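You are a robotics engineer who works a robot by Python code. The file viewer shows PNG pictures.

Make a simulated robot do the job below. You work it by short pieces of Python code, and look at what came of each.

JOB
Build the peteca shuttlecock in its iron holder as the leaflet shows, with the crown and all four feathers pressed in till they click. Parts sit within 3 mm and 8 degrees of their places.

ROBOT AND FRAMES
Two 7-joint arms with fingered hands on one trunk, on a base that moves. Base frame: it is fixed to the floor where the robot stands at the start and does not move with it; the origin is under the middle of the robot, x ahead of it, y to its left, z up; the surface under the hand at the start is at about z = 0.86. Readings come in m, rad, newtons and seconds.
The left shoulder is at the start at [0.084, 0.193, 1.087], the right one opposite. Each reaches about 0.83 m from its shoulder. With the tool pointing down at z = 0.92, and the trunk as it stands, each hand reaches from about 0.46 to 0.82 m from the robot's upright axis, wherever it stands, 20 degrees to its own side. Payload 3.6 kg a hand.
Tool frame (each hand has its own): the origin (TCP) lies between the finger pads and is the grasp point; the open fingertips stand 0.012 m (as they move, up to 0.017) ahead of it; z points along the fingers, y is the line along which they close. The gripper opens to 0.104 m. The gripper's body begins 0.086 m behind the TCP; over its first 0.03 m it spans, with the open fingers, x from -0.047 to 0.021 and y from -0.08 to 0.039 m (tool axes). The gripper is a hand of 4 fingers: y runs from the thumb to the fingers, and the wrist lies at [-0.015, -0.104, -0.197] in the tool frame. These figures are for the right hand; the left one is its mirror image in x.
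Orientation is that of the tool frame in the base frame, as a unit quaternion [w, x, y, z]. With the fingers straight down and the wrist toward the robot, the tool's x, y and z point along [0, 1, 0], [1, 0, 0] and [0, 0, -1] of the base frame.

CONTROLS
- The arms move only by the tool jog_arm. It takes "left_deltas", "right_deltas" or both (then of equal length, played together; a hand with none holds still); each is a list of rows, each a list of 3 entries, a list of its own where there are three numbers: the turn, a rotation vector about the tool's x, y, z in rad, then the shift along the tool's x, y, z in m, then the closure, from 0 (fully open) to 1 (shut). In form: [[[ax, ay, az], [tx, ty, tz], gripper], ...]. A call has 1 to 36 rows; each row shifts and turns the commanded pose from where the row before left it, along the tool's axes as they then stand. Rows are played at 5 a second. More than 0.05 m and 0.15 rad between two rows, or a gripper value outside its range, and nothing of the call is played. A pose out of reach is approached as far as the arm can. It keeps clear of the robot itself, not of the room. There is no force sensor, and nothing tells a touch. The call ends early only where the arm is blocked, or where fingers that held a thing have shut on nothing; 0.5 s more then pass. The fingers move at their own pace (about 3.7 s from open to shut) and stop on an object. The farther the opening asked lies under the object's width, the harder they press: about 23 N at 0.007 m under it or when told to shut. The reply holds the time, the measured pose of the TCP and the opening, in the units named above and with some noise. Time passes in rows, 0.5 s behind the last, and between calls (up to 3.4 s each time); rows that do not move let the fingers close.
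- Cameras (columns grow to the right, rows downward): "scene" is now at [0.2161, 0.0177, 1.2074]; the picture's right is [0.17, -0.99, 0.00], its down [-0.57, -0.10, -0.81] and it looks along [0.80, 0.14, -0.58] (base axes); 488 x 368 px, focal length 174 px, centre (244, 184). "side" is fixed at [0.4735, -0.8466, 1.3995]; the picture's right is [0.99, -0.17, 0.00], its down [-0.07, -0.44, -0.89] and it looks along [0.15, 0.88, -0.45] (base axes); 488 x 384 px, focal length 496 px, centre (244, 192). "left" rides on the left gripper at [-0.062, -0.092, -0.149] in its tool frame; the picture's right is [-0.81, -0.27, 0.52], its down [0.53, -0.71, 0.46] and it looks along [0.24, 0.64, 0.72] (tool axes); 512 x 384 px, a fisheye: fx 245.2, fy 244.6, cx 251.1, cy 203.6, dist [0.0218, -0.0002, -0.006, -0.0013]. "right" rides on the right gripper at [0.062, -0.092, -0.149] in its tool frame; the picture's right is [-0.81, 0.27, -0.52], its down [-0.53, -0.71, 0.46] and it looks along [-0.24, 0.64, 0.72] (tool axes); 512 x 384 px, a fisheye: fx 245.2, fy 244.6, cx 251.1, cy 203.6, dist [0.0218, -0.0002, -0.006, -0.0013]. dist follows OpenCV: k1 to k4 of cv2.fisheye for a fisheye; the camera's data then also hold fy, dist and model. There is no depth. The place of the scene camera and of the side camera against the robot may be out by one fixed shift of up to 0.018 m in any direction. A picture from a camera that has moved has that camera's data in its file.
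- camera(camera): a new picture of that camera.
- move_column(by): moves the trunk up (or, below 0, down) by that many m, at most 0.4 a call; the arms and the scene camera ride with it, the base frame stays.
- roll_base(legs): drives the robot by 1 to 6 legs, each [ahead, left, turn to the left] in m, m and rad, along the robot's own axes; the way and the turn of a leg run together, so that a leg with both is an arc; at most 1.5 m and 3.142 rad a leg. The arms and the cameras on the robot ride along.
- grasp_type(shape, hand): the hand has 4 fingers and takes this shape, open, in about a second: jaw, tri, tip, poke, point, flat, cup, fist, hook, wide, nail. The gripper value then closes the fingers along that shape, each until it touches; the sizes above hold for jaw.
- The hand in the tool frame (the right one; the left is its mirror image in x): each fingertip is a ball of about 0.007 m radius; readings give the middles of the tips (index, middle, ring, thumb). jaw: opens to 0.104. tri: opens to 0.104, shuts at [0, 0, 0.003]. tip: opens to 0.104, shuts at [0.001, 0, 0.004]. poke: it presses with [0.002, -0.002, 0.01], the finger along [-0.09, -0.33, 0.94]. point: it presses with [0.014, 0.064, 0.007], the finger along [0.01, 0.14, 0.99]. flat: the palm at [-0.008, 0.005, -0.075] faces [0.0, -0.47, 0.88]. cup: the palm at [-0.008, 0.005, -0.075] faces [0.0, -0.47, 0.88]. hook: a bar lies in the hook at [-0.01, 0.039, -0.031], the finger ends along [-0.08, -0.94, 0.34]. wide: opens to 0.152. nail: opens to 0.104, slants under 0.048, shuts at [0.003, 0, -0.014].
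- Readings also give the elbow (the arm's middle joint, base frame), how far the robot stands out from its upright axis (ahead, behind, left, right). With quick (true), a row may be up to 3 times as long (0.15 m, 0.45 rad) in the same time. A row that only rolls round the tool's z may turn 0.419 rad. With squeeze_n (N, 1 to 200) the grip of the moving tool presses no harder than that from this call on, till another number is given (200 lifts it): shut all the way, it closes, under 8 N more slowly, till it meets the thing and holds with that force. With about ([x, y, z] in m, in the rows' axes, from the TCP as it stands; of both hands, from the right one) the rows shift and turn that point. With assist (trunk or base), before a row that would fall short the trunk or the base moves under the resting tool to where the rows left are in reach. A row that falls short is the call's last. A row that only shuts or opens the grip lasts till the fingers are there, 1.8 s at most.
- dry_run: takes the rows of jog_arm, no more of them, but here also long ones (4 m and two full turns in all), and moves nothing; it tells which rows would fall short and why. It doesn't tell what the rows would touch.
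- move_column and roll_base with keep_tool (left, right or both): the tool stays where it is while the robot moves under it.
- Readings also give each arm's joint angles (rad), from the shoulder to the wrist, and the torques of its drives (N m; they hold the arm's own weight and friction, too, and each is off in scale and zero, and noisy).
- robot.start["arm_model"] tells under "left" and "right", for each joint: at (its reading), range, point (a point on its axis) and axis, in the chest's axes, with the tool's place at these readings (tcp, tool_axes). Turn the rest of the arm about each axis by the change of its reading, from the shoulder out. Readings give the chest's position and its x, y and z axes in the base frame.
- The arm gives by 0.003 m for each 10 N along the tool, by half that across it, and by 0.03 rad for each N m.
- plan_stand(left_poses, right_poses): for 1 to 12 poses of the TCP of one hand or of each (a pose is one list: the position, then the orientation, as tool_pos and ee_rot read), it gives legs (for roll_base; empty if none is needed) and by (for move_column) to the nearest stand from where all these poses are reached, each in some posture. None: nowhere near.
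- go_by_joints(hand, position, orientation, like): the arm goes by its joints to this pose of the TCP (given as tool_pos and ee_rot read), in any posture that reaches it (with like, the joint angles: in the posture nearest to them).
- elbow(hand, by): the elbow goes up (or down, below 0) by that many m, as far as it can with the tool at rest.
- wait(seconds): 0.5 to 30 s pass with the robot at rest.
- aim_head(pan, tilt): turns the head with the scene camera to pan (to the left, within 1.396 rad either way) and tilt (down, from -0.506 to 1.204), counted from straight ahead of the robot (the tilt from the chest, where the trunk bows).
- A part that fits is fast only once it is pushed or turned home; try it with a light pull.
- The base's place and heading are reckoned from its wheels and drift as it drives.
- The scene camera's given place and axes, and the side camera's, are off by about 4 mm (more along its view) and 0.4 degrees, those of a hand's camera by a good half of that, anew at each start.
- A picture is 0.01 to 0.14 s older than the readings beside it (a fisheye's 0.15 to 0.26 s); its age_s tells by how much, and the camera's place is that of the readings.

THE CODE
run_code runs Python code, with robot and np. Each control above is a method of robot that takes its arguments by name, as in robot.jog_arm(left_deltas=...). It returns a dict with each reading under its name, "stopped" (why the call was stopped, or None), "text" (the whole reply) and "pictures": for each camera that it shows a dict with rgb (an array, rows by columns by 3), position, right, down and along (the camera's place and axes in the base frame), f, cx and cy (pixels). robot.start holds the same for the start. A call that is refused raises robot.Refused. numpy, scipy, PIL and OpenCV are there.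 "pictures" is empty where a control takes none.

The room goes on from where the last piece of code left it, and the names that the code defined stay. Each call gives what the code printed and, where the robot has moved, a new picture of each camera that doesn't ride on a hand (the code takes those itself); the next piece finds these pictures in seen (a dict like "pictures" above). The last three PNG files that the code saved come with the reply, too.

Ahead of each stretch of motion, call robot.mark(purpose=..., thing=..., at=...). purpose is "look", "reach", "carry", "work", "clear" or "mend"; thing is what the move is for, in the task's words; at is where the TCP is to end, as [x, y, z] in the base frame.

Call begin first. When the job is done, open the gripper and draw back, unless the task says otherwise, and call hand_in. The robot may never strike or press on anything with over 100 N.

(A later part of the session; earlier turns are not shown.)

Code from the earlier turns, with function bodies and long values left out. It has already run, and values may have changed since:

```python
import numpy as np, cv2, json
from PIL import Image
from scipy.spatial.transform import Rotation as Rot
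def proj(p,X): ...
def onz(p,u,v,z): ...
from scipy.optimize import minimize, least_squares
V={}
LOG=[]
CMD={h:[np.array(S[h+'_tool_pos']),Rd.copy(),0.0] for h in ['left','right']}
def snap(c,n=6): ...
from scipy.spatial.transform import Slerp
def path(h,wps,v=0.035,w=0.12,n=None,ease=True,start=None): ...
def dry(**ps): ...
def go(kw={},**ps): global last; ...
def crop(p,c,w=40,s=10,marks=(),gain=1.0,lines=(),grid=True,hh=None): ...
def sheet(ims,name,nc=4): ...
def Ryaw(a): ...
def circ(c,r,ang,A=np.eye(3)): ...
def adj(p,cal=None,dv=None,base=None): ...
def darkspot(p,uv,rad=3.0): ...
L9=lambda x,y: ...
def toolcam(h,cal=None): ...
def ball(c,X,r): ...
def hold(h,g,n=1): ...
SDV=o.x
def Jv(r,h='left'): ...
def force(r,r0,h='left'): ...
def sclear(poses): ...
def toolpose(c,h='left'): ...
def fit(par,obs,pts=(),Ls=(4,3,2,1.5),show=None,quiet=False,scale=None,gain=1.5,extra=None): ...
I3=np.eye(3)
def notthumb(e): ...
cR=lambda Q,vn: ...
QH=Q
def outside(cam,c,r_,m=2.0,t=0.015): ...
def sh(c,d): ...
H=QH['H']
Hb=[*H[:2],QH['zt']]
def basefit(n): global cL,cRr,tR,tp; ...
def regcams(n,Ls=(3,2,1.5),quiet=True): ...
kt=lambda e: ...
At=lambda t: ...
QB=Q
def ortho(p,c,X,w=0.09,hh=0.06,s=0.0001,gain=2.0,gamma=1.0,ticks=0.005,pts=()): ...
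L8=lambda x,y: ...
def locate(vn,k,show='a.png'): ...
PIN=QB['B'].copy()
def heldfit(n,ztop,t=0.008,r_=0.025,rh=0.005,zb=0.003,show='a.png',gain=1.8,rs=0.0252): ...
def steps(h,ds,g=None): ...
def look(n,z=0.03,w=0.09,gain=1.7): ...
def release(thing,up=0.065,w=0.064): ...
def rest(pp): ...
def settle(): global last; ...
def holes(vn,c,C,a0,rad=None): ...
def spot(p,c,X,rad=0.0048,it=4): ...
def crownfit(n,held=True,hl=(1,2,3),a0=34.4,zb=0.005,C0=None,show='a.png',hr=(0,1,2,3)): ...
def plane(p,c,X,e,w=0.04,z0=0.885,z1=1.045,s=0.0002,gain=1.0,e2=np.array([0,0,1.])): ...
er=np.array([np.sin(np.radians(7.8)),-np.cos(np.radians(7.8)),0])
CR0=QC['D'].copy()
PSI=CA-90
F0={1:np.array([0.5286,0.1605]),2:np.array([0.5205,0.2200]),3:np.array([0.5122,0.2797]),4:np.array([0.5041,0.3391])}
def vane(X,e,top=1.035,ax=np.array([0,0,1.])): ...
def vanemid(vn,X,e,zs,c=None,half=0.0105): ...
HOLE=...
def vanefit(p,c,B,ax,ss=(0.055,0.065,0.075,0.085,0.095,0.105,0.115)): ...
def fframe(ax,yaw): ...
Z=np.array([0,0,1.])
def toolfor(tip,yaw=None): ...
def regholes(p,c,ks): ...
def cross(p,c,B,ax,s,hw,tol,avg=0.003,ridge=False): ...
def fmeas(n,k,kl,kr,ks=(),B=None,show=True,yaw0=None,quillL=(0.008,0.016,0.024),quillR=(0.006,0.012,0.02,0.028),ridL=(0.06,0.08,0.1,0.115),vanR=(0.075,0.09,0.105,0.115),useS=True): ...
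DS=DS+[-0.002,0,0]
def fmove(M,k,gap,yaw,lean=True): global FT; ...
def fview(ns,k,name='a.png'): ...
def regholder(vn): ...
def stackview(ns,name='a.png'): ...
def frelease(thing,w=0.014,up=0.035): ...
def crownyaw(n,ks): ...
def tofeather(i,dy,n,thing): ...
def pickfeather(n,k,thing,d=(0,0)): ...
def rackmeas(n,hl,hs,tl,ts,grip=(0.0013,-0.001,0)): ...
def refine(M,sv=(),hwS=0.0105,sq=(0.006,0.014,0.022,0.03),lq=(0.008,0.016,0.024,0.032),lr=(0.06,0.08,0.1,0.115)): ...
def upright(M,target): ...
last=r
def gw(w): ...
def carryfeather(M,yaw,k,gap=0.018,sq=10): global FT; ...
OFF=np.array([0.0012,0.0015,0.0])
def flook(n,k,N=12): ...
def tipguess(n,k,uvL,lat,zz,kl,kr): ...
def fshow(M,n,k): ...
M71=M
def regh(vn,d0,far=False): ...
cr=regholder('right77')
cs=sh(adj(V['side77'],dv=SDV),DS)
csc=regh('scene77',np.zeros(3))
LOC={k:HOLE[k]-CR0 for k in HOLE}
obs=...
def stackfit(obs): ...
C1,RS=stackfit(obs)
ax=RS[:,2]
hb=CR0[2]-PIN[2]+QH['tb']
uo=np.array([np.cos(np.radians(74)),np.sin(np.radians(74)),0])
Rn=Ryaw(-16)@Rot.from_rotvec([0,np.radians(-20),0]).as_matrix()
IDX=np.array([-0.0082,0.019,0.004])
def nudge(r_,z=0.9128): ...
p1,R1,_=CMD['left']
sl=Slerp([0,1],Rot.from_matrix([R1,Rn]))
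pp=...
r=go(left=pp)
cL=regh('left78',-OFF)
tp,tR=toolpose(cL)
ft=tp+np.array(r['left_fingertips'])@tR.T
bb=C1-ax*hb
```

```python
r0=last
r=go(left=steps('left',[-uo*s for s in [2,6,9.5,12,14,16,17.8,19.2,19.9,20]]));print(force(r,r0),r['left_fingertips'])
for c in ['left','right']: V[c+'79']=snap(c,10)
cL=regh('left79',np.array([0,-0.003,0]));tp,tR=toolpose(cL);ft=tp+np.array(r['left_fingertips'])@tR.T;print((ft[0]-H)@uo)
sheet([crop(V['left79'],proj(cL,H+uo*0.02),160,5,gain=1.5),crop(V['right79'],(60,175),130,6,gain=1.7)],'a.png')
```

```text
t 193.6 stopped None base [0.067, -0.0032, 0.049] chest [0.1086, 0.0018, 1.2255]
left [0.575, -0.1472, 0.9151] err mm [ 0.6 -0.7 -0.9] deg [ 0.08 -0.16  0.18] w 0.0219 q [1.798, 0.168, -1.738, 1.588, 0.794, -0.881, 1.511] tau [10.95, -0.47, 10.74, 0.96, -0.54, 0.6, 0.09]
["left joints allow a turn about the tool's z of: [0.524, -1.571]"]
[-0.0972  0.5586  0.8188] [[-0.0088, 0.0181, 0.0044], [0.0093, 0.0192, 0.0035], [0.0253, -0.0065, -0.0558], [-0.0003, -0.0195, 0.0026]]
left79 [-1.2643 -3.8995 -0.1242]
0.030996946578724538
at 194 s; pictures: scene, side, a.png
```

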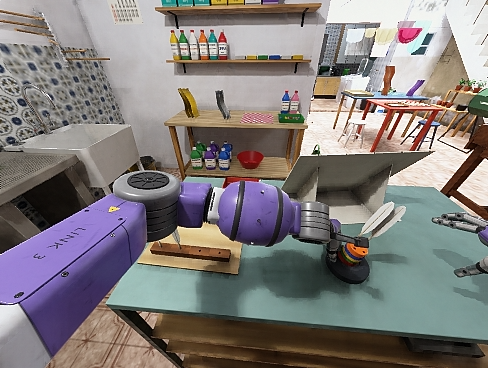

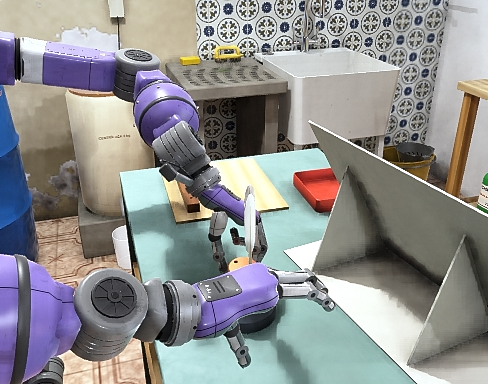

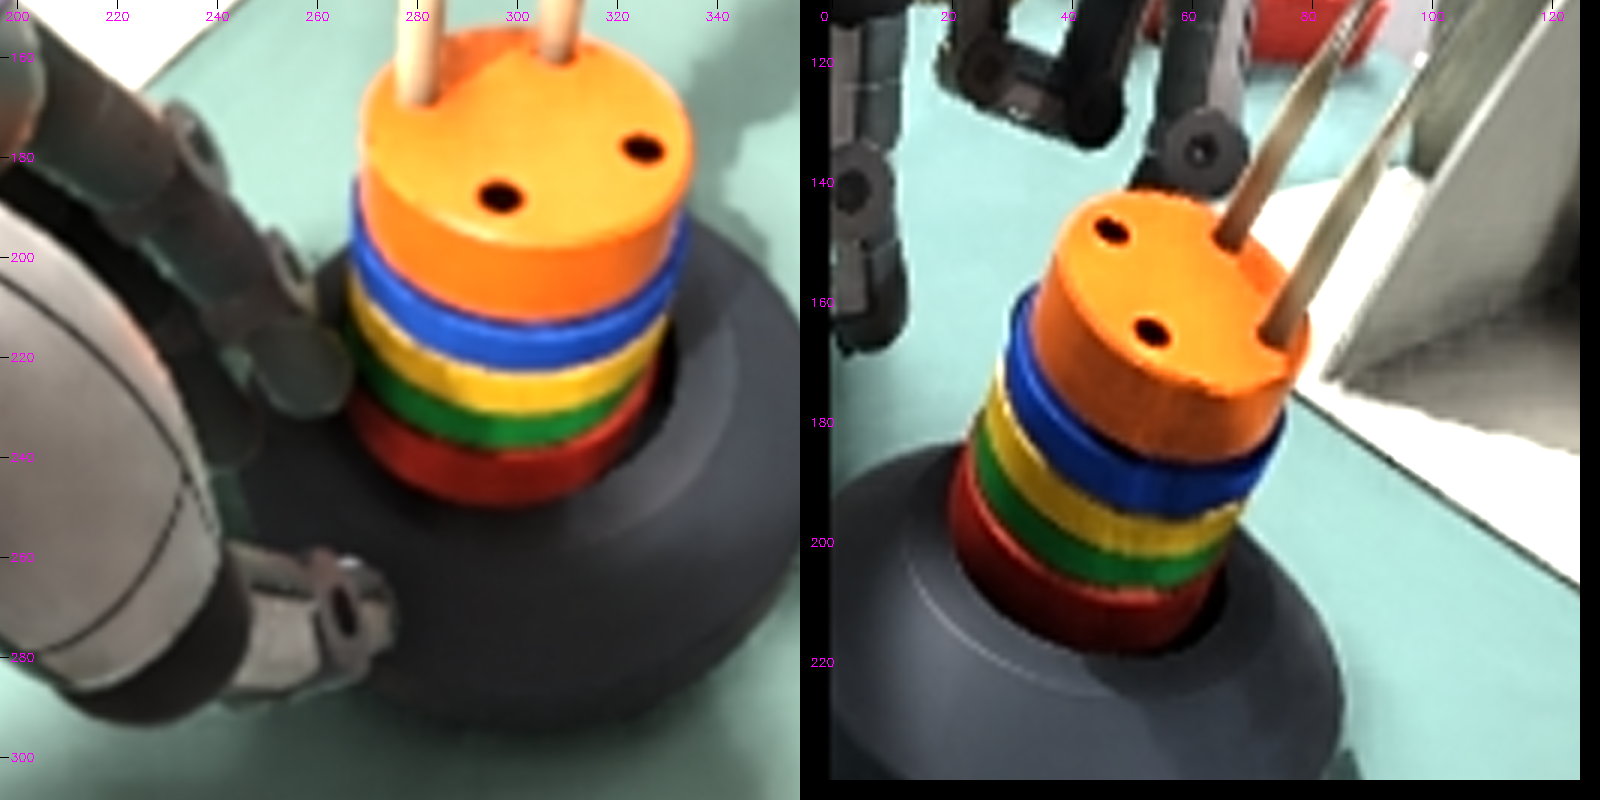

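```python
cr=regholder('right79')
obs=[(cr,'S-',(46.5,148),.3),(cr,'M-',(53.2,164.8),.3),(cr,'M+',(66,150.3),.7),(cr,'S+',(73.7,166),.7),
(cL,'M-',(325,178.3),.5),(cL,'S-',(296.6,188),.5),(cL,'M+',(280.3,167.5),1),(cL,'S+',(307.7,159),1)]
C2,RS2=stackfit(obs);ax2=RS2[:,2]
print((C2-CR0)*1000,np.degrees(Rot.from_matrix(RS2).as_rotvec()),'tilt',np.degrees(np.arccos(ax2[2])),'toward',np.degrees(np.arctan2(ax2[1],ax2[0])),'bottom',(C2-ax2*hb-H)*1000)
```

```text
[[-0.6, 0.1], [-0.3, 0.5], [-0.4, -0.1], [-0.5, 0.3], [0.9, -1.1], [-1.6, -0.4], [-0.8, -0.4], [-0.1, -0.3]]
[-1.4422 -5.3385  4.229 ] [ 9.342  -1.3414  0.2724] tilt 9.437829114421435 toward -98.03491117731853 bottom [-0.8361  4.5893 -2.2807]
at 194 s; pictures: none, as the robot has not moved
```

```python
u2=np.array([np.cos(np.radians(88)),np.sin(np.radians(88)),0.3])
r=go(left=steps('left',[-u2*s for s in [1.2,2.5,3.6,4.2,4.3]]));print(force(r,r0),r['left_fingertips'])
for c in ['left','right']: V[c+'80']=snap(c,10)
cL=regh('left80',np.array([0,-0.003,0]))
sheet([crop(V['left80'],proj(cL,H+uo*0.02),160,5,gain=1.5),crop(V['right80'],(60,175),130,6,gain=1.7)],'a.png')
```

```text
t 194.6 stopped None base [0.067, -0.0032, 0.049] chest [0.1086, 0.0017, 1.2255]
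left [0.575, -0.1514, 0.9153] err mm [ 0.7 -0.6  0.6] deg [ 0.08 -0.16  0.18] w 0.0219 q [1.794, 0.152, -1.737, 1.574, 0.792, -0.883, 1.511] tau [10.97, -0.32, 10.59, 1.5, -0.68, 0.64, 0.06]
["left joints allow a turn about the tool's z of: [0.524, -1.571]"]
[-0.014   0.5002  0.442 ] [[-0.0088, 0.0181, 0.0044], [0.0093, 0.0192, 0.0035], [0.0253, -0.0065, -0.0558], [-0.0003, -0.0195, 0.0026]]
left80 [-0.2571 -1.9108  0.1104]
at 195 s; pictures: scene, side, a.png
```

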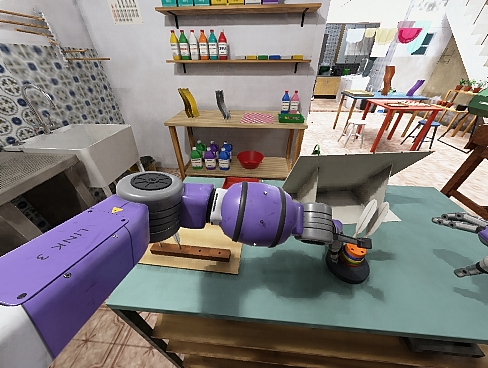

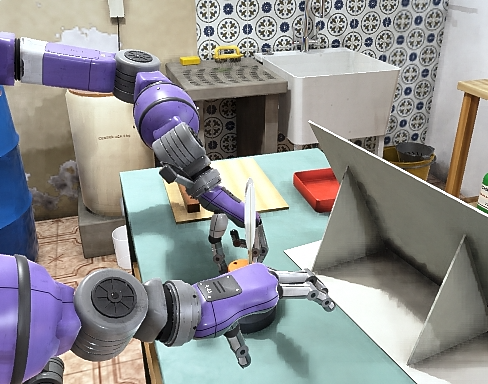

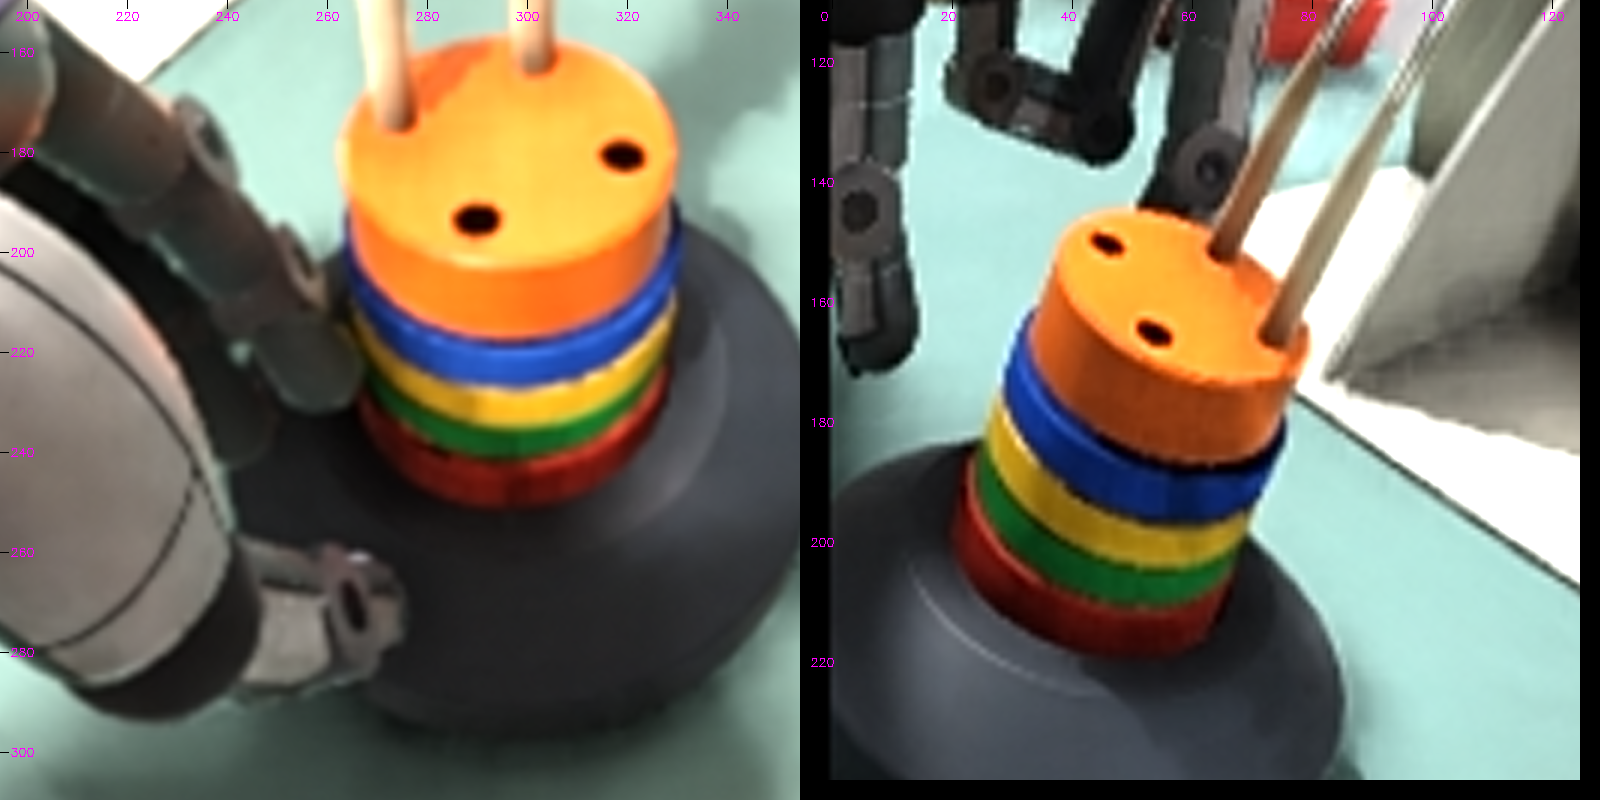

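```python
robot.mark(purpose='clear',thing='shuttlecock base in the iron holder',at=[float(x) for x in CMD['left'][0]+uo*0.022+[0,0,0.014]])
r=go(left=steps('left',[uo*s+[0,0,z] for s,z in [(1.5,-0.8),(6,0),(13,4),(19.5,11),(21.7,13.7),(22,14)]]))
for c in ['left','right','side']: V[c+'81']=snap(c,12)
cL=regh('left81',np.array([0,-0.003,0]))
stackview([72,80,81],'b.png')
sheet([crop(V['left81'],proj(cL,H+Z*0.03),160,5,gain=1.5),crop(V['right81'],(60,175),130,6,gain=1.7)],'a.png')
Image.fromarray(V['left81']['rgb'].astype(np.uint8)).resize((1024,768)).save('c.png')
```

```text
t 196.0 stopped None base [0.067, -0.0032, 0.049] chest [0.1084, 0.0019, 1.2261]
left [0.5804, -0.1304, 0.9286] err mm [ 0.1 -0.7 -0.1] deg [ 0.08 -0.16  0.18] w 0.0219 q [1.833, 0.213, -1.74, 1.62, 0.834, -0.871, 1.491] tau [11.61, -0.12, 10.38, 0.97, -0.53, 0.45, 0.03]
["left joints allow a turn about the tool's z of: [0.524, -1.745]"]
left81 [-1.0212 -5.24    0.1255]
at 196 s; pictures: scene, side, b.png, a.png, c.png
```

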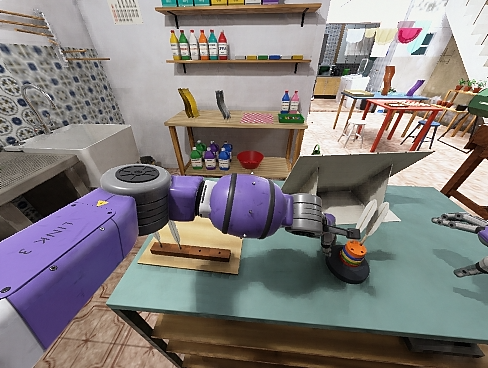

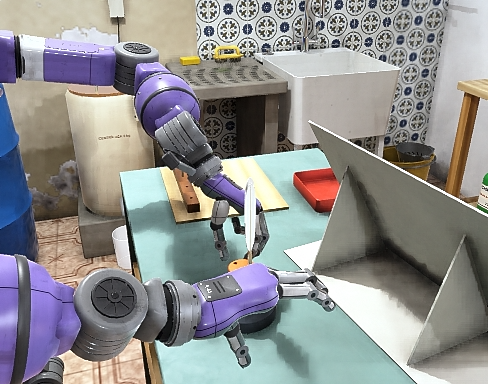

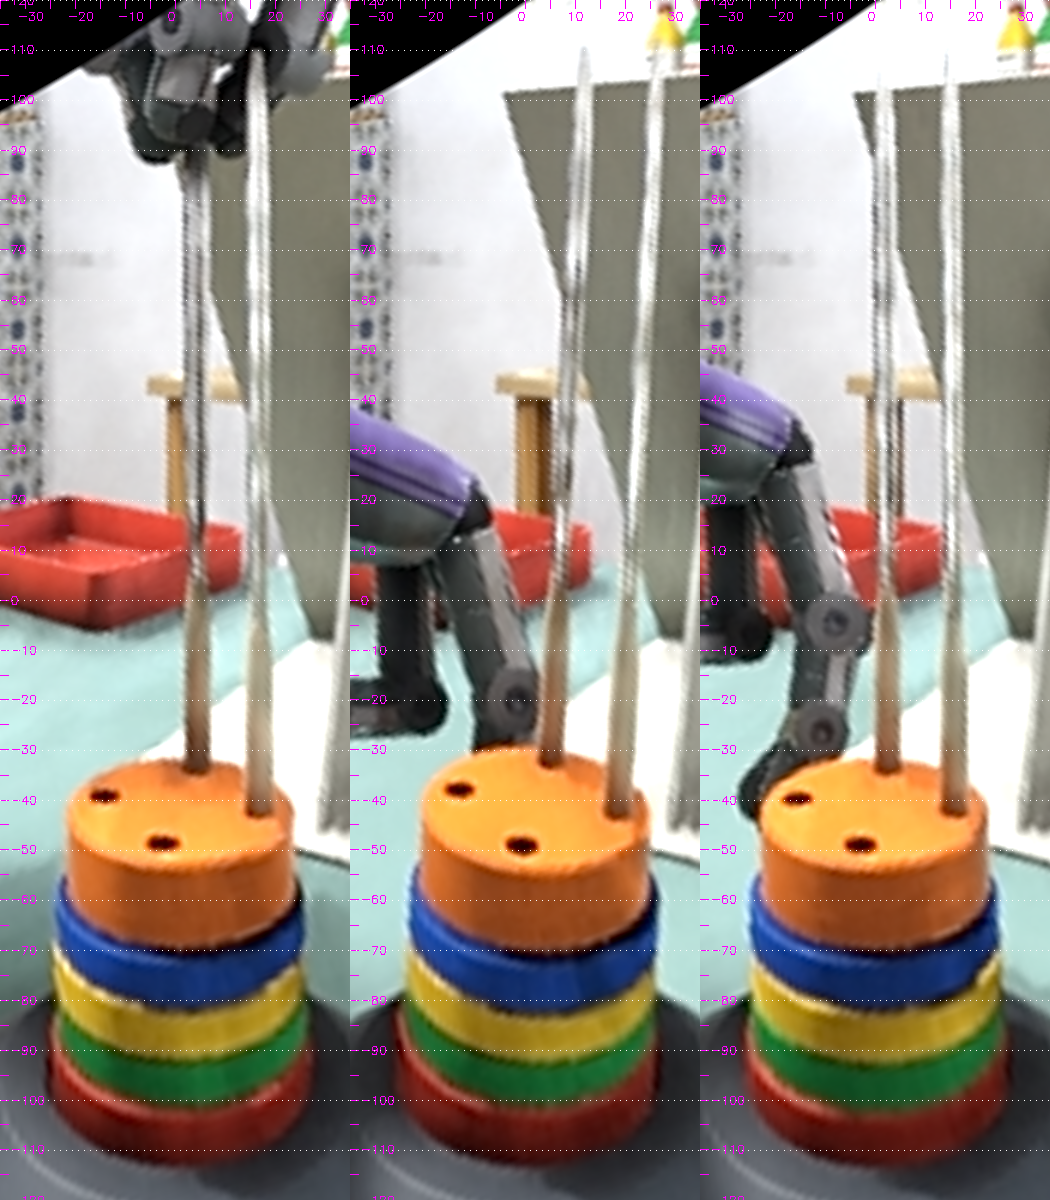

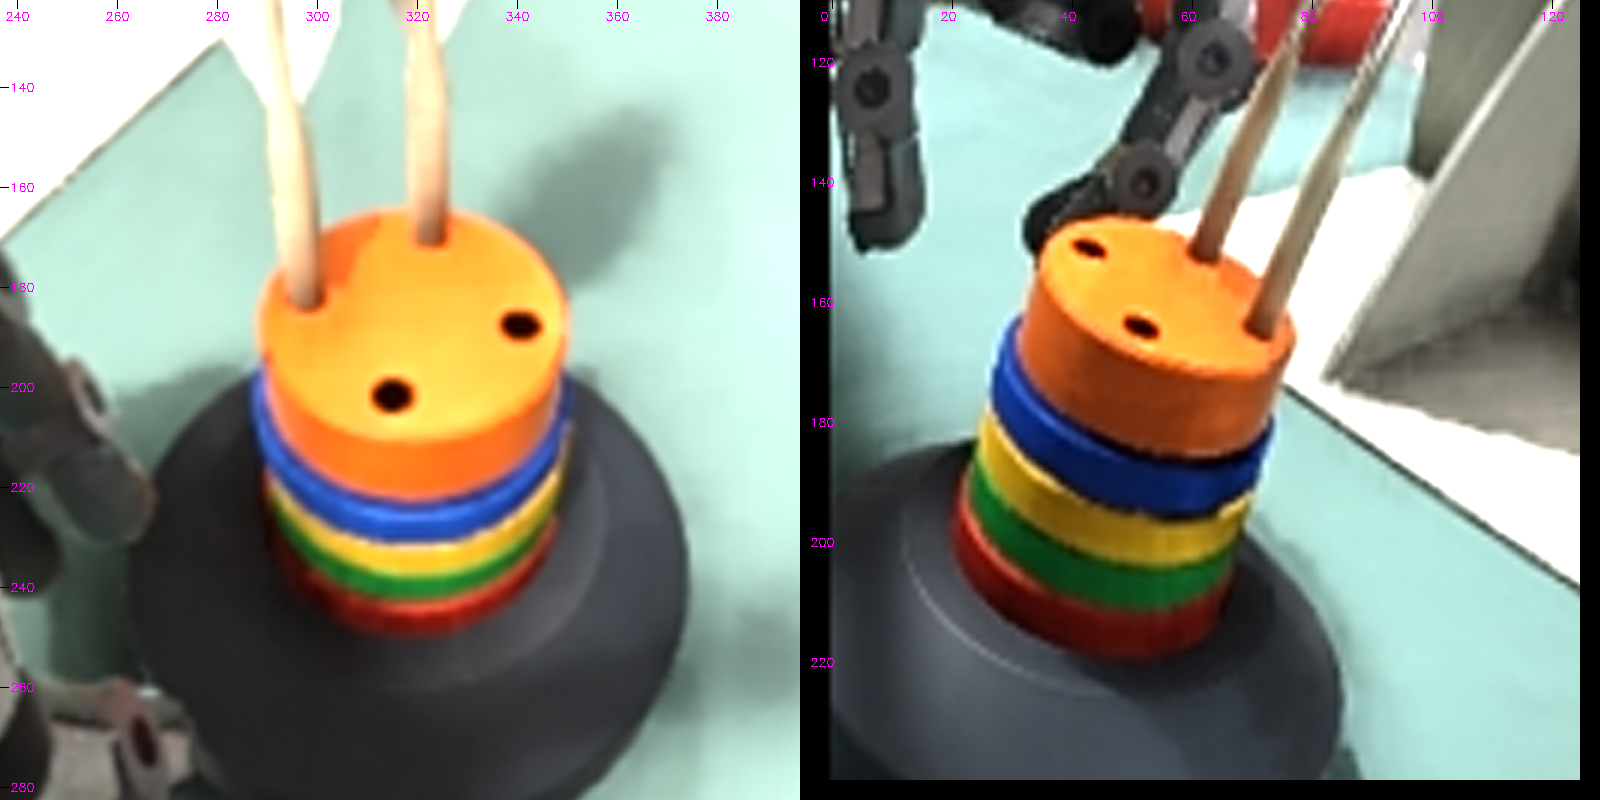

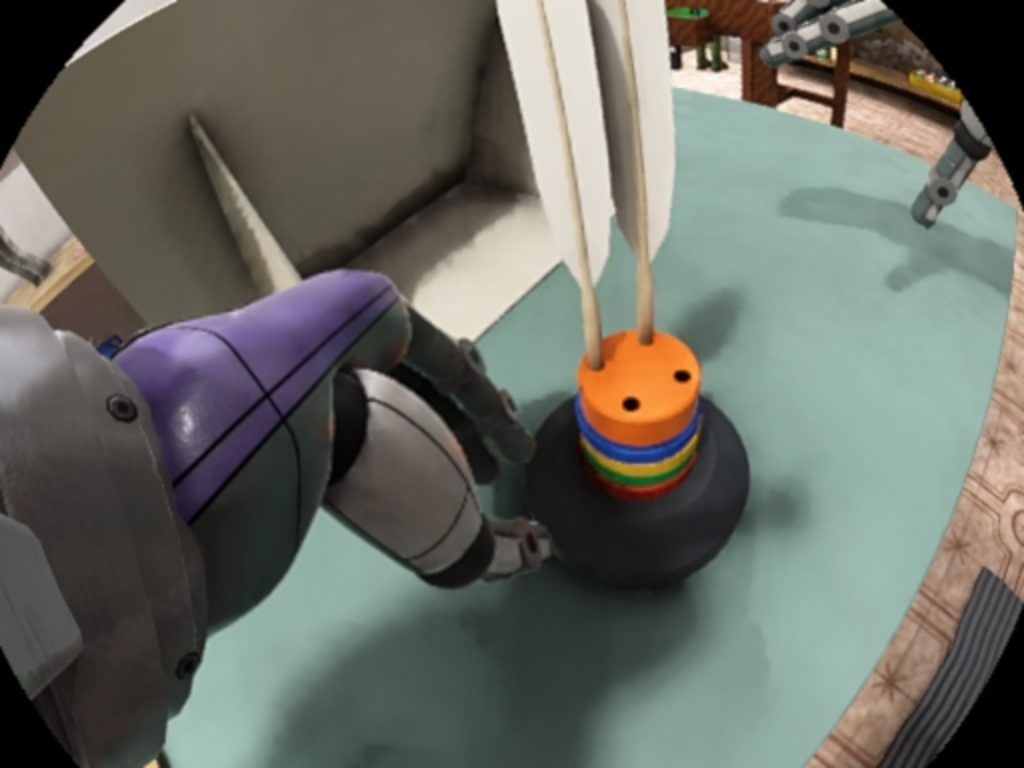

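```python
cr=regholder('right81');cL=regh('left81',np.array([0,-0.003,0]))
pl,pr_=V['left81'],V['right81']
# crown turn from the two free holes and the two quills
U={'M-':(340.5,187.5),'S-':(315,201.5)}
X={k:onz(cL,*spot(pl,cL,onz(cL,*U[k],CR0[2]),rad=0.0052,it=6),CR0[2]) for k in U};d=X['M-']-X['S-'];d0=HOLE['M-']-HOLE['S-']
print('left',{k:((X[k]-HOLE[k])*1000).round(2) for k in X},np.linalg.norm(d),np.degrees(np.arctan2(d[1],d[0])-np.arctan2(d0[1],d0[0])))
X={k:onz(cr,*spot(pr_,cr,HOLE[k],rad=0.0052,it=6),CR0[2]) for k in U};d=X['M-']-X['S-']
print('right',{k:((X[k]-HOLE[k])*1000).round(2) for k in X},np.linalg.norm(d),np.degrees(np.arctan2(d[1],d[0])-np.arctan2(d0[1],d0[0])))
c72=regholder('right72');print('right72',{k:((onz(c72,*spot(V['right72'],c72,HOLE[k],rad=0.0052,it=6),CR0[2])-HOLE[k])*1000).round(2) for k in U})
cL2,dl,e=regholes(pl,cL,['M-','S-']);print(dl,e)
for k in ['M+','S+']:
    o,az=vanefit(pl,cL2,HOLE[k]-[0,0,0.011],Z,ss=(0.07,0.08,0.09,0.1,0.11));print(k,az);print(o.round(1))
sheet([ortho(pl,cL2,HOLE[k]+[0,0,0.055],0.05,0.13,0.00013,gain=1.1,pts=[HOLE[k]+Z*s for s in np.arange(0,0.12,0.01)]) for k in ('M+','S+')],'a.png')
for l in LOG[-24:]: print(round(l['time'],1) if 'time' in l else '',np.round(l['left_tool_pos'],4) if 'left_tool_pos' in l else '',(np.array(l['left_fingertips'])[[0,1,3]]*1000).round(1).tolist())
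```

```text
left81 [-1.0212 -5.24    0.1255]
left {'M-': array([-0.12, -1.33,  0.  ]), 'S-': array([-1.09, -1.53,  0.  ])} 0.02228572483631431 2.3569766810424113
right {'M-': array([ 0.91, -0.27,  0.  ]), 'S-': array([-0.09, -0.27,  0.  ])} 0.022483908398960174 2.5129532777058894
right72 {'M-': array([ 1.64, -0.1 ,  0.  ]), 'S-': array([ 1.73, -0.16,  0.  ])}
[-0.0008  0.0028  0.0024] [ 0.3586  0.4777 -0.3197 -0.3986]
M+ -35.38309844659584
[[ 70.   -9.3   8.2  -0.6  17.5  -0.2]
 [ 80.  -10.4   9.6  -0.4  20.   -0.2]
 [ 90.  -10.8   9.6  -0.6  20.4  -0.3]
 [100.  -10.8   9.6  -0.6  20.4  -0.4]
 [110.  -10.9   9.6  -0.7  20.5  -0.5]]
S+ -43.882676594176466
[[ 70.   -9.8   7.9  -1.   17.7  -0.1]
 [ 80.  -10.1   9.   -0.6  19.1  -0.2]
 [ 90.  -10.    9.4  -0.3  19.4  -0.5]
 [100.  -10.1   9.4  -0.4  19.5  -0.6]
 [110.  -10.1   9.4  -0.4  19.5  -0.7]]
 [0.5214 0.2228 1.0207] [[-1.7, 5.6, 4.1], [8.9, -3.7, -49.3], [0.4, -6.7, 3.3]]
 [0.5218 0.2229 1.071 ] [[-4.9, -3.3, 0.8], [8.7, -3.1, -58.3], [7.6, 0.9, -0.9]]
 [0.5158 0.2275 1.0467] [[-4.9, -3.3, 0.8], [8.7, -3.1, -58.3], [7.6, 0.9, -0.9]]
 [0.5177 0.2283 1.0339] [[-4.9, -3.3, 0.8], [8.7, -3.1, -58.3], [7.6, 0.9, -0.9]]
 [0.5171 0.2284 1.0201] [[-4.9, -3.3, 0.8], [8.7, -3.1, -58.3], [7.6, 0.9, -0.9]]
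 [0.5171 0.2285 1.0201] [[0.3, 30.4, 4.2], [8.5, -3.7, -47.0], [0.0, -31.0, 3.6]]
 [0.5159 0.2276 1.058 ] [[0.6, 57.6, 2.1], [8.5, -3.7, -47.0], [0.5, -58.2, 0.7]]
 [0.5143 0.2273 1.0194] [[-7.5, 17.9, 4.2], [8.8, 17.2, 3.6], [0.2, -19.0, 3.0]]
 [0.5144 0.2272 1.0196] [[-9.0, 4.9, 4.3], [9.2, 3.4, 3.6], [0.4, -6.6, 1.5]]
 [0.515  0.2285 1.0298] [[-9.0, 4.9, 4.3], [9.2, 3.9, 4.3], [0.6, -9.2, 3.0]]
 [0.5142 0.2279 1.0695] [[-9.0, 4.9, 4.3], [8.8, 5.0, 4.8], [-1.2, -7.9, 3.6]]
 [ 0.5926 -0.1879  1.1183] [[-8.1, 5.5, 4.1], [8.8, 2.1, 3.1], [-0.1, -7.3, 2.5]]
 [ 0.5934 -0.1908  1.1149] [[-8.7, 2.8, 4.2], [8.8, 2.1, 3.1], [0.7, -9.1, 2.0]]
 [ 0.5899 -0.1902  1.1041] [[-8.7, 2.8, 4.2], [8.8, 2.1, 3.1], [0.7, -9.1, 2.0]]
 [ 0.5904 -0.1885  1.0911] [[-8.7, 2.8, 4.2], [8.4, 3.2, 3.9], [0.5, -6.6, 2.9]]
 [ 0.5913 -0.1888  1.085 ] [[-8.0, 1.3, 3.5], [9.8, 3.8, 3.1], [0.0, -5.5, 1.8]]
 [ 0.5907 -0.1886  1.0909] [[-8.0, 2.3, 4.1], [9.3, 3.2, 3.9], [0.3, -6.6, 3.3]]
 [ 0.5915 -0.1888  1.0859] [[-8.5, 1.0, 3.2], [8.4, 3.3, 4.1], [-0.3, -6.9, 3.3]]
 [ 0.5905 -0.1866  1.0863] [[-8.2, 12.0, 4.2], [8.9, 12.0, 3.3], [0.3, -12.0, 3.4]]
 [ 0.5901 -0.1847  1.1253] [[-9.4, 10.4, 3.9], [8.6, 11.1, 3.9], [0.3, -12.0, 3.4]]
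 [ 0.581  -0.1296  0.9152] [[-8.8, 18.1, 4.4], [9.3, 19.2, 3.5], [-0.3, -19.5, 2.6]]
 [ 0.575  -0.1472  0.9151] [[-8.8, 18.1, 4.4], [9.3, 19.2, 3.5], [-0.3, -19.5, 2.6]]
 [ 0.575  -0.1514  0.9153] [[-8.8, 18.1, 4.4], [9.3, 19.2, 3.5], [-0.3, -19.5, 2.6]]
 [ 0.5804 -0.1304  0.9286] [[-8.8, 18.1, 4.4], [9.3, 19.2, 3.5], [-0.3, -19.5, 2.6]]
at 196 s; pictures: a.png
```

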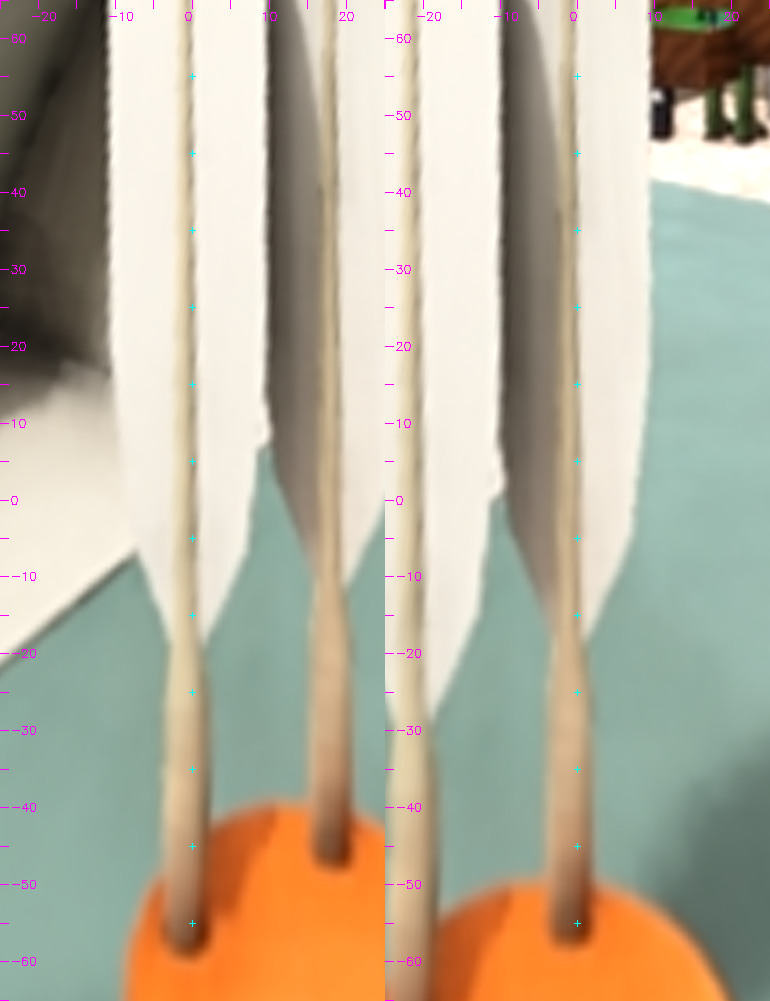

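```python
def sethole(c,a):
    global CR0,PSI
    CR0=np.array(c);PSI=a-90
    for i,k in enumerate(['M+','S-','M-','S+']): HOLE[k]=CR0+0.016*np.array([np.cos(np.radians(a+90*i)),np.sin(np.radians(a+90*i)),0])
sethole([0.5788,-0.1941,0.9544],37.6)
F0[3]=np.array([0.5087,0.2893]);F0[4]=np.array([0.5021,0.349]);Rk_=Ryaw(6.3);print(er);er=-Rk_[:,0] if er@Rk_[:,0]<0 else Rk_[:,0].copy();print(er)
def hoverlook(n):
    for c in ['left','side']: V[c+str(n)]=snap(c,10)
    c=adj(V['left%d'%n]);tp=toolpose(c)[0];print(tp)
    print('vane middle to the right of the tool (z, edges, width, ridge)\n',vanemid('left%d'%n,tp-[0.001,0,0],er,[1.005,0.99,0.97,0.95]))
    sheet([crop(V['left%d'%n],(290,270),120,5,lines=[proj(c,vane(tp[:2]-[0.001,0],er))]),crop(V['side%d'%n],proj(adj(V['side%d'%n],dv=SDV),tp),60,10)],'a.png')
tg=F0[3]+[0.0005,-0.0012];p1,R1,_=CMD['left'];sl=Slerp([0,1],Rot.from_matrix([R1,Rk_]))
robot.mark(purpose='reach',thing='third feather',at=[*map(float,tg),1.021])
pp=rest(path('left',[([0.572,-0.05,1.0],sl(0.2).as_matrix(),gw(0.024)),([0.535,tg[1]-0.13,1.085],sl(0.8).as_matrix()),([tg[0]+0.002,tg[1]-0.015,1.078],Rk_),([*tg,1.053],Rk_)],v=0.038))
sclear(pp);t=dry(left=pp+[[np.array([*tg,1.02]),Rk_,gw(0.024)]])['text'];assert 'every row' in t
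r=go(left=pp);print(r['left_fingertips'],r['left_elbow']);hoverlook(82)
```

```text
[ 0.1357 -0.9907  0.    ]
[ 0.1097 -0.994  -0.    ]
stand clearance [135, 127, 122, 118, 113, 113, 128, 152, 182, 214, 250, 289, 321, 336, 341, 342, 342]
every row is in reach
left fingertips at the last pose, as now bent (base frame): [[0.528, 0.281, 1.016], [0.526, 0.298, 1.016], [0.499, 0.311, 1.076], [0.489, 0.285, 1.017]]
t 199.7 stopped None base [0.067, -0.0032, 0.049] chest [0.1084, 0.0018, 1.2261]
left [0.5082, 0.2874, 1.0524] err mm [-1.  -0.7 -0.6] deg [0.24 0.09 0.19] w 0.0219 q [2.238, 1.342, -1.733, 2.285, 1.11, -1.267, 1.084] tau [6.62, -1.09, 9.85, -0.36, -0.72, 0.48, 0.14]
["left joints allow a turn about the tool's z of: [3.84, -2.269]"]
[[-0.0088, 0.0181, 0.0044], [0.0093, 0.0192, 0.0035], [0.0253, -0.0065, -0.0558], [-0.0003, -0.0195, 0.0026]] [0.1994, 0.4974, 1.2376]
[0.5077 0.2884 1.0531]
vane middle to the right of the tool (z, edges, width, ridge)
 [[ 1.005  0.5   18.4   -0.7  ]
 [ 0.99  -0.65  21.1   -0.6  ]
 [ 0.97  -0.65  21.1   -0.4  ]
 [ 0.95  -1.4   20.4   -0.3  ]]
at 200 s; pictures: scene, side, a.png
```

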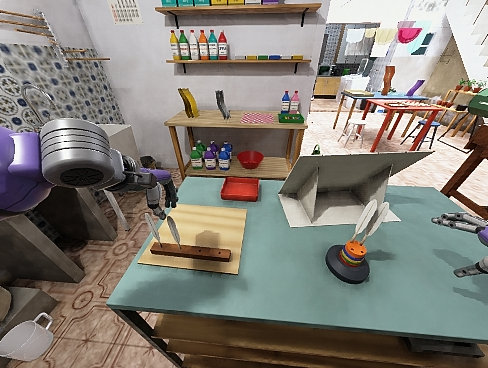

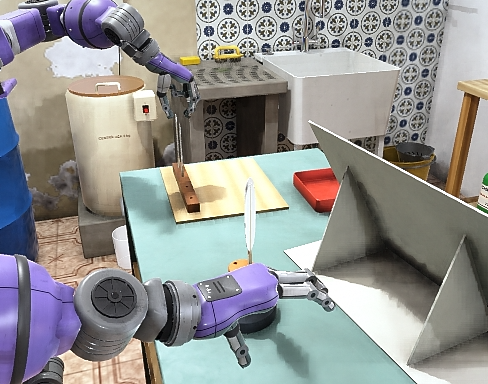

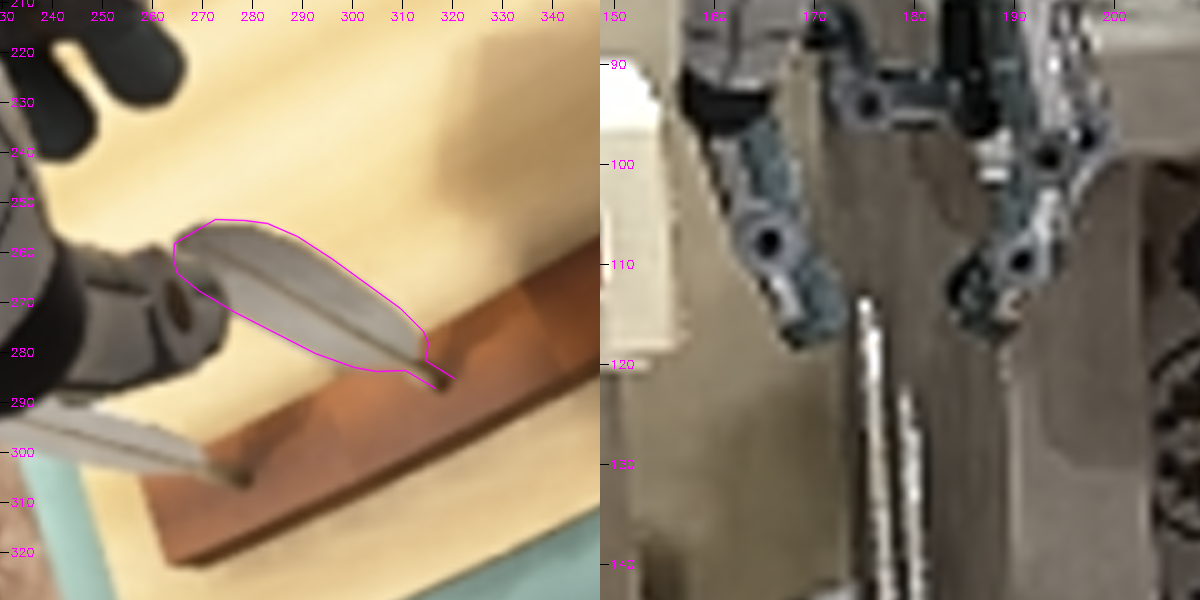

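```python
def pickfeather(n,k,thing,d=(0,0),z=1.021):
    r0=last;p1=CMD['left'][0]
    go(left=rest(path('left',[([p1[0]+d[0],p1[1]+d[1],z],Rk_,gw(0.02))],v=0.016)))
    r=go(kw=dict(squeeze_n=9),left=hold('left',1.0,1));print(r['left_fingertips'],force(r,r0))
    for c in ['left','side']: V[c+str(n)]=snap(c,10)
    sheet([crop(V['left%d'%n],(285,265),100,6),crop(V['side%d'%n],proj(adj(V['side%d'%n],dv=SDV),CMD['left'][0]-[0,0,0.05]),60,7,hh=86)],'a.png')
def drawfeather(n,k,thing):
    r0=last
    robot.mark(purpose='carry',thing=thing,at=[float(HOLE[k][0]),float(HOLE[k][1]),1.088])
    r=go(kw=dict(squeeze_n=5),left=steps('left',[[0,0,z] for z in [1.5,4.5,9,15,22,31,41,48,49.7,50]]));print(r['left_fingertips'],force(r,r0))
    for c in ['left','side']: V[c+str(n)]=snap(c,10)
    u=proj(adj(V['side%d'%n],dv=SDV),CMD['left'][0]-[0,0,0.1])
    sheet([crop(V['left%d'%n],(305,270),100,8),crop(V['side%d'%n],u,50,8,hh=100)],'a.png')
pickfeather(83,'S-','third feather',d=(0.0004,-0.0006))
```

```text
t 201.2 stopped None base [0.067, -0.0032, 0.049] chest [0.1083, 0.0018, 1.2261]
left [0.5083, 0.2861, 1.0219] err mm [-1.3 -1.4  0.9] deg [0.08 0.09 0.19] w 0.0195 q [2.159, 1.342, -1.766, 2.292, 1.011, -1.21, 1.129] tau [6.44, -0.65, 9.82, -0.07, -0.78, 0.46, 0.11]
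["left joints allow a turn about the tool's z of: [3.84, -1.92]"]
t 202.9 stopped None base [0.067, -0.0032, 0.049] chest [0.1084, 0.0018, 1.2261]
left [0.5085, 0.286, 1.0218] err mm [-1.1 -1.5  0.8] deg [0.08 0.09 0.19] w 0.0 q [2.157, 1.342, -1.766, 2.292, 1.011, -1.21, 1.129] tau [6.76, -0.48, 9.67, 0.17, -0.62, 0.38, 0.06]
["left joints allow a turn about the tool's z of: [3.84, -1.92]"]
[[-0.0087, 0.0061, 0.0042], [0.009, 0.0061, 0.0034], [0.0252, -0.0073, -0.0611], [-0.0001, -0.0046, 0.002]] [ 1.6301 -0.2205 -1.0466]
at 203 s; pictures: scene, side, a.png
```

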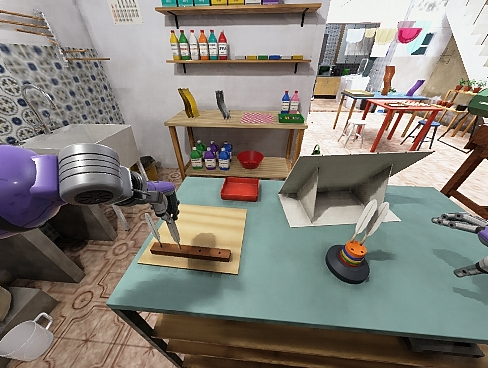

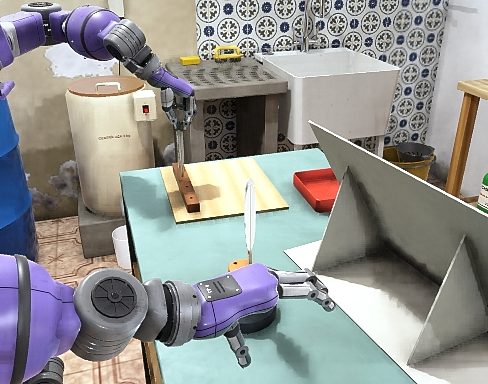

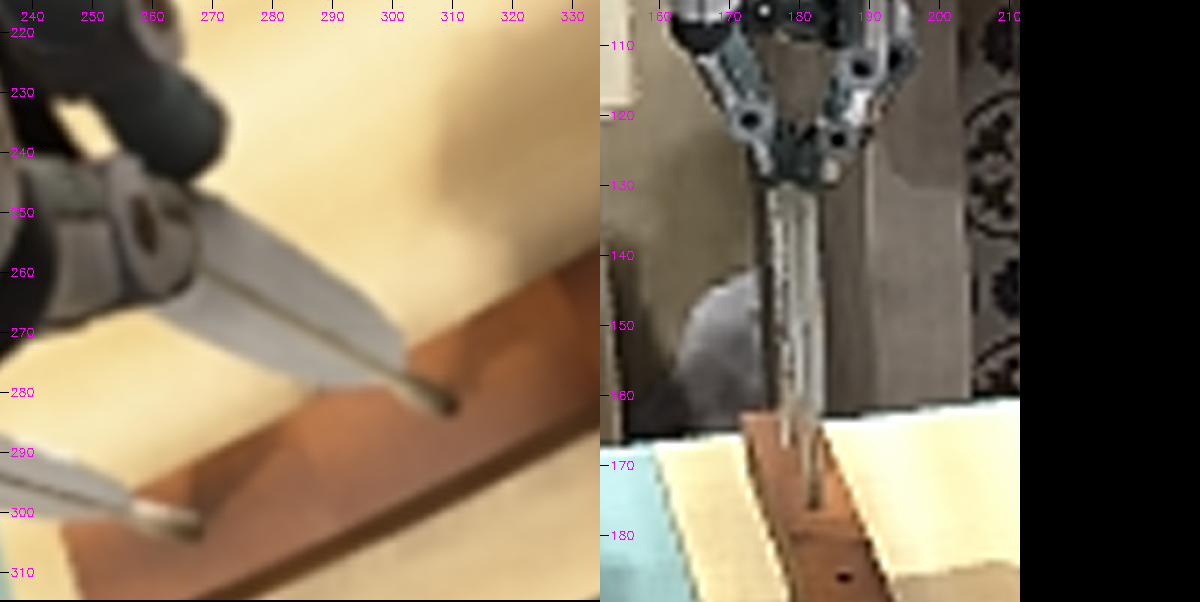

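```python
def drawfeather(n,k,thing,d=(0,0)):
    r0=last
    robot.mark(purpose='carry',thing=thing,at=[float(HOLE[k][0]),float(HOLE[k][1]),1.088])
    r=go(kw=dict(squeeze_n=5),left=steps('left',[[d[0],d[1],z] for z in [1.5,4.5,9,15,22,31,41,48,49.7,50]]));print(r['left_fingertips'],force(r,r0))
    for c in ['left','side']: V[c+str(n)]=snap(c,10)
    u=proj(adj(V['side%d'%n],dv=SDV),CMD['left'][0]-[0,0,0.1])
    sheet([crop(V['left%d'%n],(315,270),100,8),crop(V['side%d'%n],u,50,8,hh=100)],'a.png')
drawfeather(84,'S-','third feather',d=(0.8,0.3))
```

```text
t 205.2 stopped None base [0.067, -0.0032, 0.049] chest [0.1083, 0.0019, 1.2261]
left [0.5091, 0.2873, 1.0701] err mm [-1.3 -0.5 -0.9] deg [0.08 0.09 0.19] w 0.0 q [2.239, 1.333, -1.67, 2.271, 1.162, -1.309, 1.058] tau [7.04, -1.44, 10.08, -1.45, -0.53, 0.38, 0.07]
["left joints allow a turn about the tool's z of: [3.665, -2.094]"]
[[-0.0087, 0.0053, 0.0039], [0.0084, 0.0062, 0.0043], [0.0247, -0.0058, -0.0618], [-0.0009, -0.006, 0.0031]] [-0.7214 -0.1743  0.2103]
at 205 s; pictures: scene, side, a.png
```

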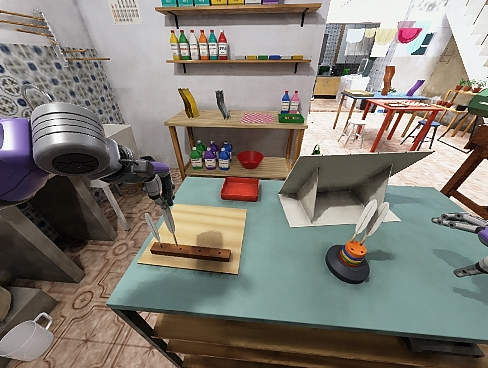

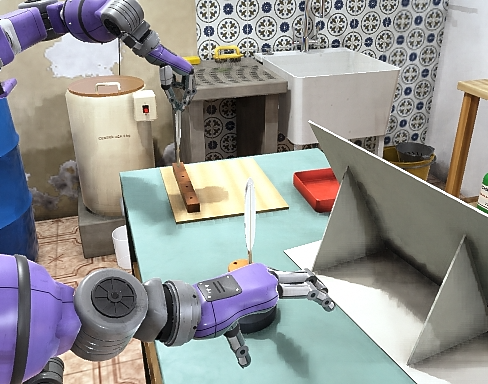

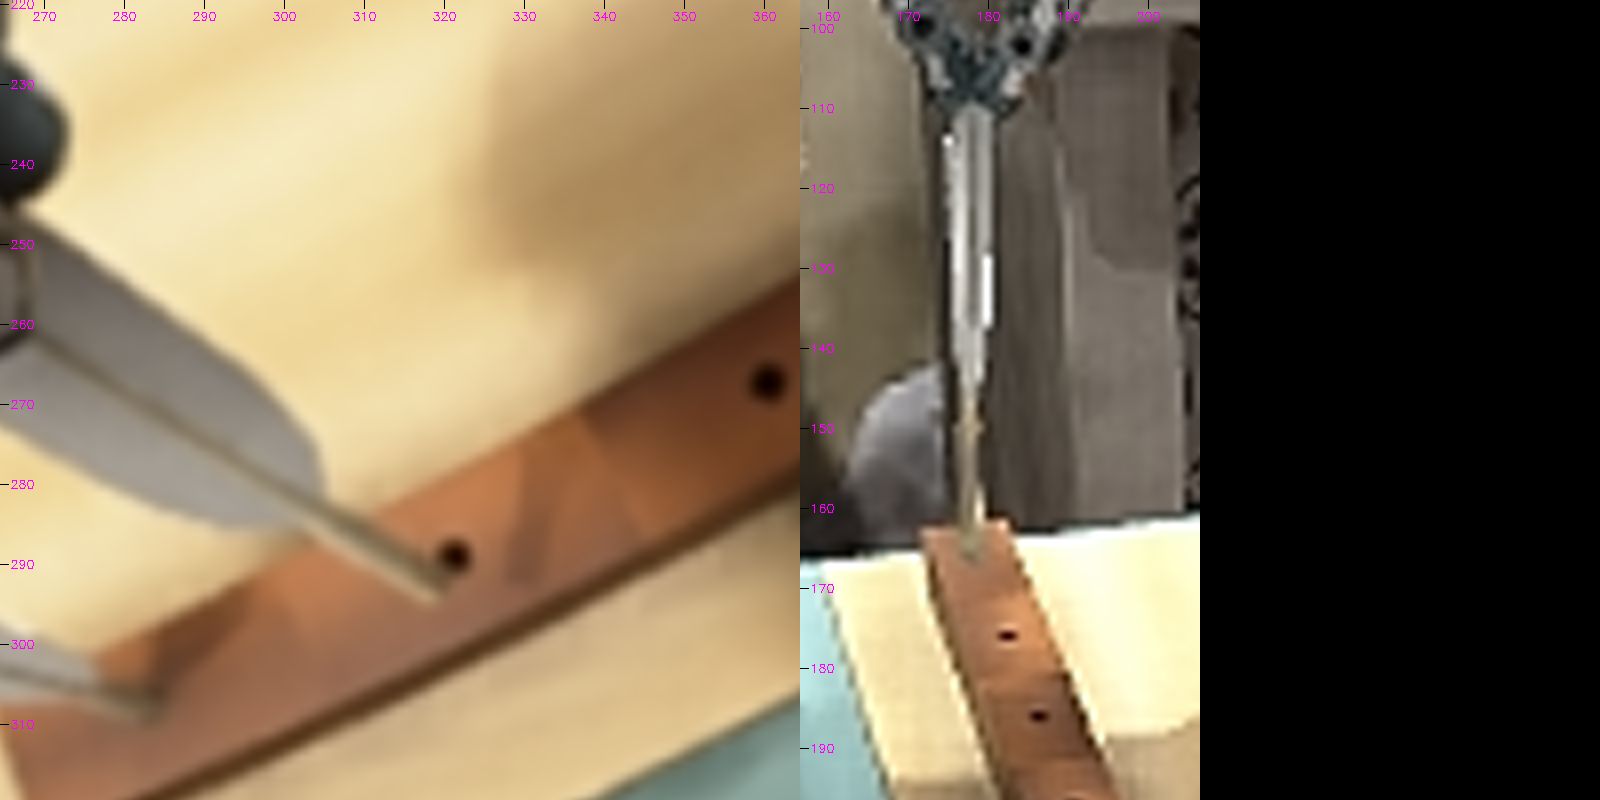

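```python
M=rackmeas(84,(321.3,289),(182.4,175.9),(319.3,292.8),(177.7,161.3),grip=(0.003,0,0))
M=refine(M,sq=(0.014,0.022,0.03))
print(vanefit(M['pl'],M['cL'],M['B'],M['ax'],ss=(0.08,0.09,0.1,0.11)))
print('feather 2 in hand',M71['tR'].T@(M71['B']-M71['tp'])*1000,M71['tR'].T@M71['ax'],'now',M['tR'].T@M['ax'])
```

```text
hole [0.5073 0.2882 0.896 ] [-0.0735 -0.3427] tip [0.4956 0.2831 0.9376] [0.0021, 0.0021] in tool [-0.0023 -0.0141  0.1321]
Lq:0.1 Lq:0.0 Lq:0.1 Lq:0.1 Lr:-0.1 Lr:0.0 Lr:0.1 Lr:-2.0 Sq:0.8 Sq:-0.6 Sq:0.0
tip-hole [-11.4064  -4.9134  41.6031] lean [5.107  3.5474] in tool [ -2.1269 -13.7905 132.1162]
(array([[ 80.  , -10.  ,   9.9 ,  -0.05,  19.9 ,  -0.1 ],
       [ 90.  , -10.2 ,  10.  ,  -0.1 ,  20.2 ,  -0.1 ],
       [100.  ,  -9.9 ,  10.1 ,   0.1 ,  20.  ,  -0.  ],
       [110.  ,  -9.9 ,  10.3 ,   0.2 ,  20.2 ,   0.1 ]]), np.float64(40.18910651781155))
feather 2 in hand [ 10.757  -25.281  141.6327] [-0.0529  0.1491 -0.9874] now [ 0.0494  0.0948 -0.9943]
at 205 s; pictures: none, as the robot has not moved
```

```python
M=rackmeas(84,(321.3,289),(182.4,175.9),(319.3,292.8),(177.9,166),grip=(0.003,0,0))
M=refine(M,sq=(0.004,0.008),lr=(0.06,0.08,0.1,0.11))
print(vanefit(M['pl'],M['cL'],M['B'],M['ax'],ss=(0.08,0.09,0.1,0.11)));print(M['tR'].T@M['ax'])
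```

```text
hole [0.5073 0.2882 0.896 ] [-0.0735 -0.3427] tip [0.4971 0.2859 0.9245] [0.0004, 0.0004] in tool [ 0.0003 -0.0123  0.1452]
Lq:1.2 Lq:0.1 Lq:0.1 Lq:0.2 Lr:-0.1 Lr:-0.1 Lr:-0.1 Lr:0.1 Sq:0.1 Sq:-0.0
tip-hole [-9.6998 -3.3418 28.4896] lean [4.3886 2.9896] in tool [ -0.7308 -11.908  145.2255]
(array([[ 80.  ,  -9.7 ,   9.9 ,   0.1 ,  19.6 ,  -0.2 ],
       [ 90.  , -10.2 ,  10.1 ,  -0.05,  20.3 ,  -0.1 ],
       [100.  , -10.3 ,  10.2 ,  -0.05,  20.5 ,  -0.1 ],
       [110.  , -10.1 ,  10.3 ,   0.1 ,  20.4 ,   0.1 ]]), np.float64(40.25012939887778))
[ 0.0411  0.0813 -0.9958]
at 205 s; pictures: none, as the robot has not moved
```

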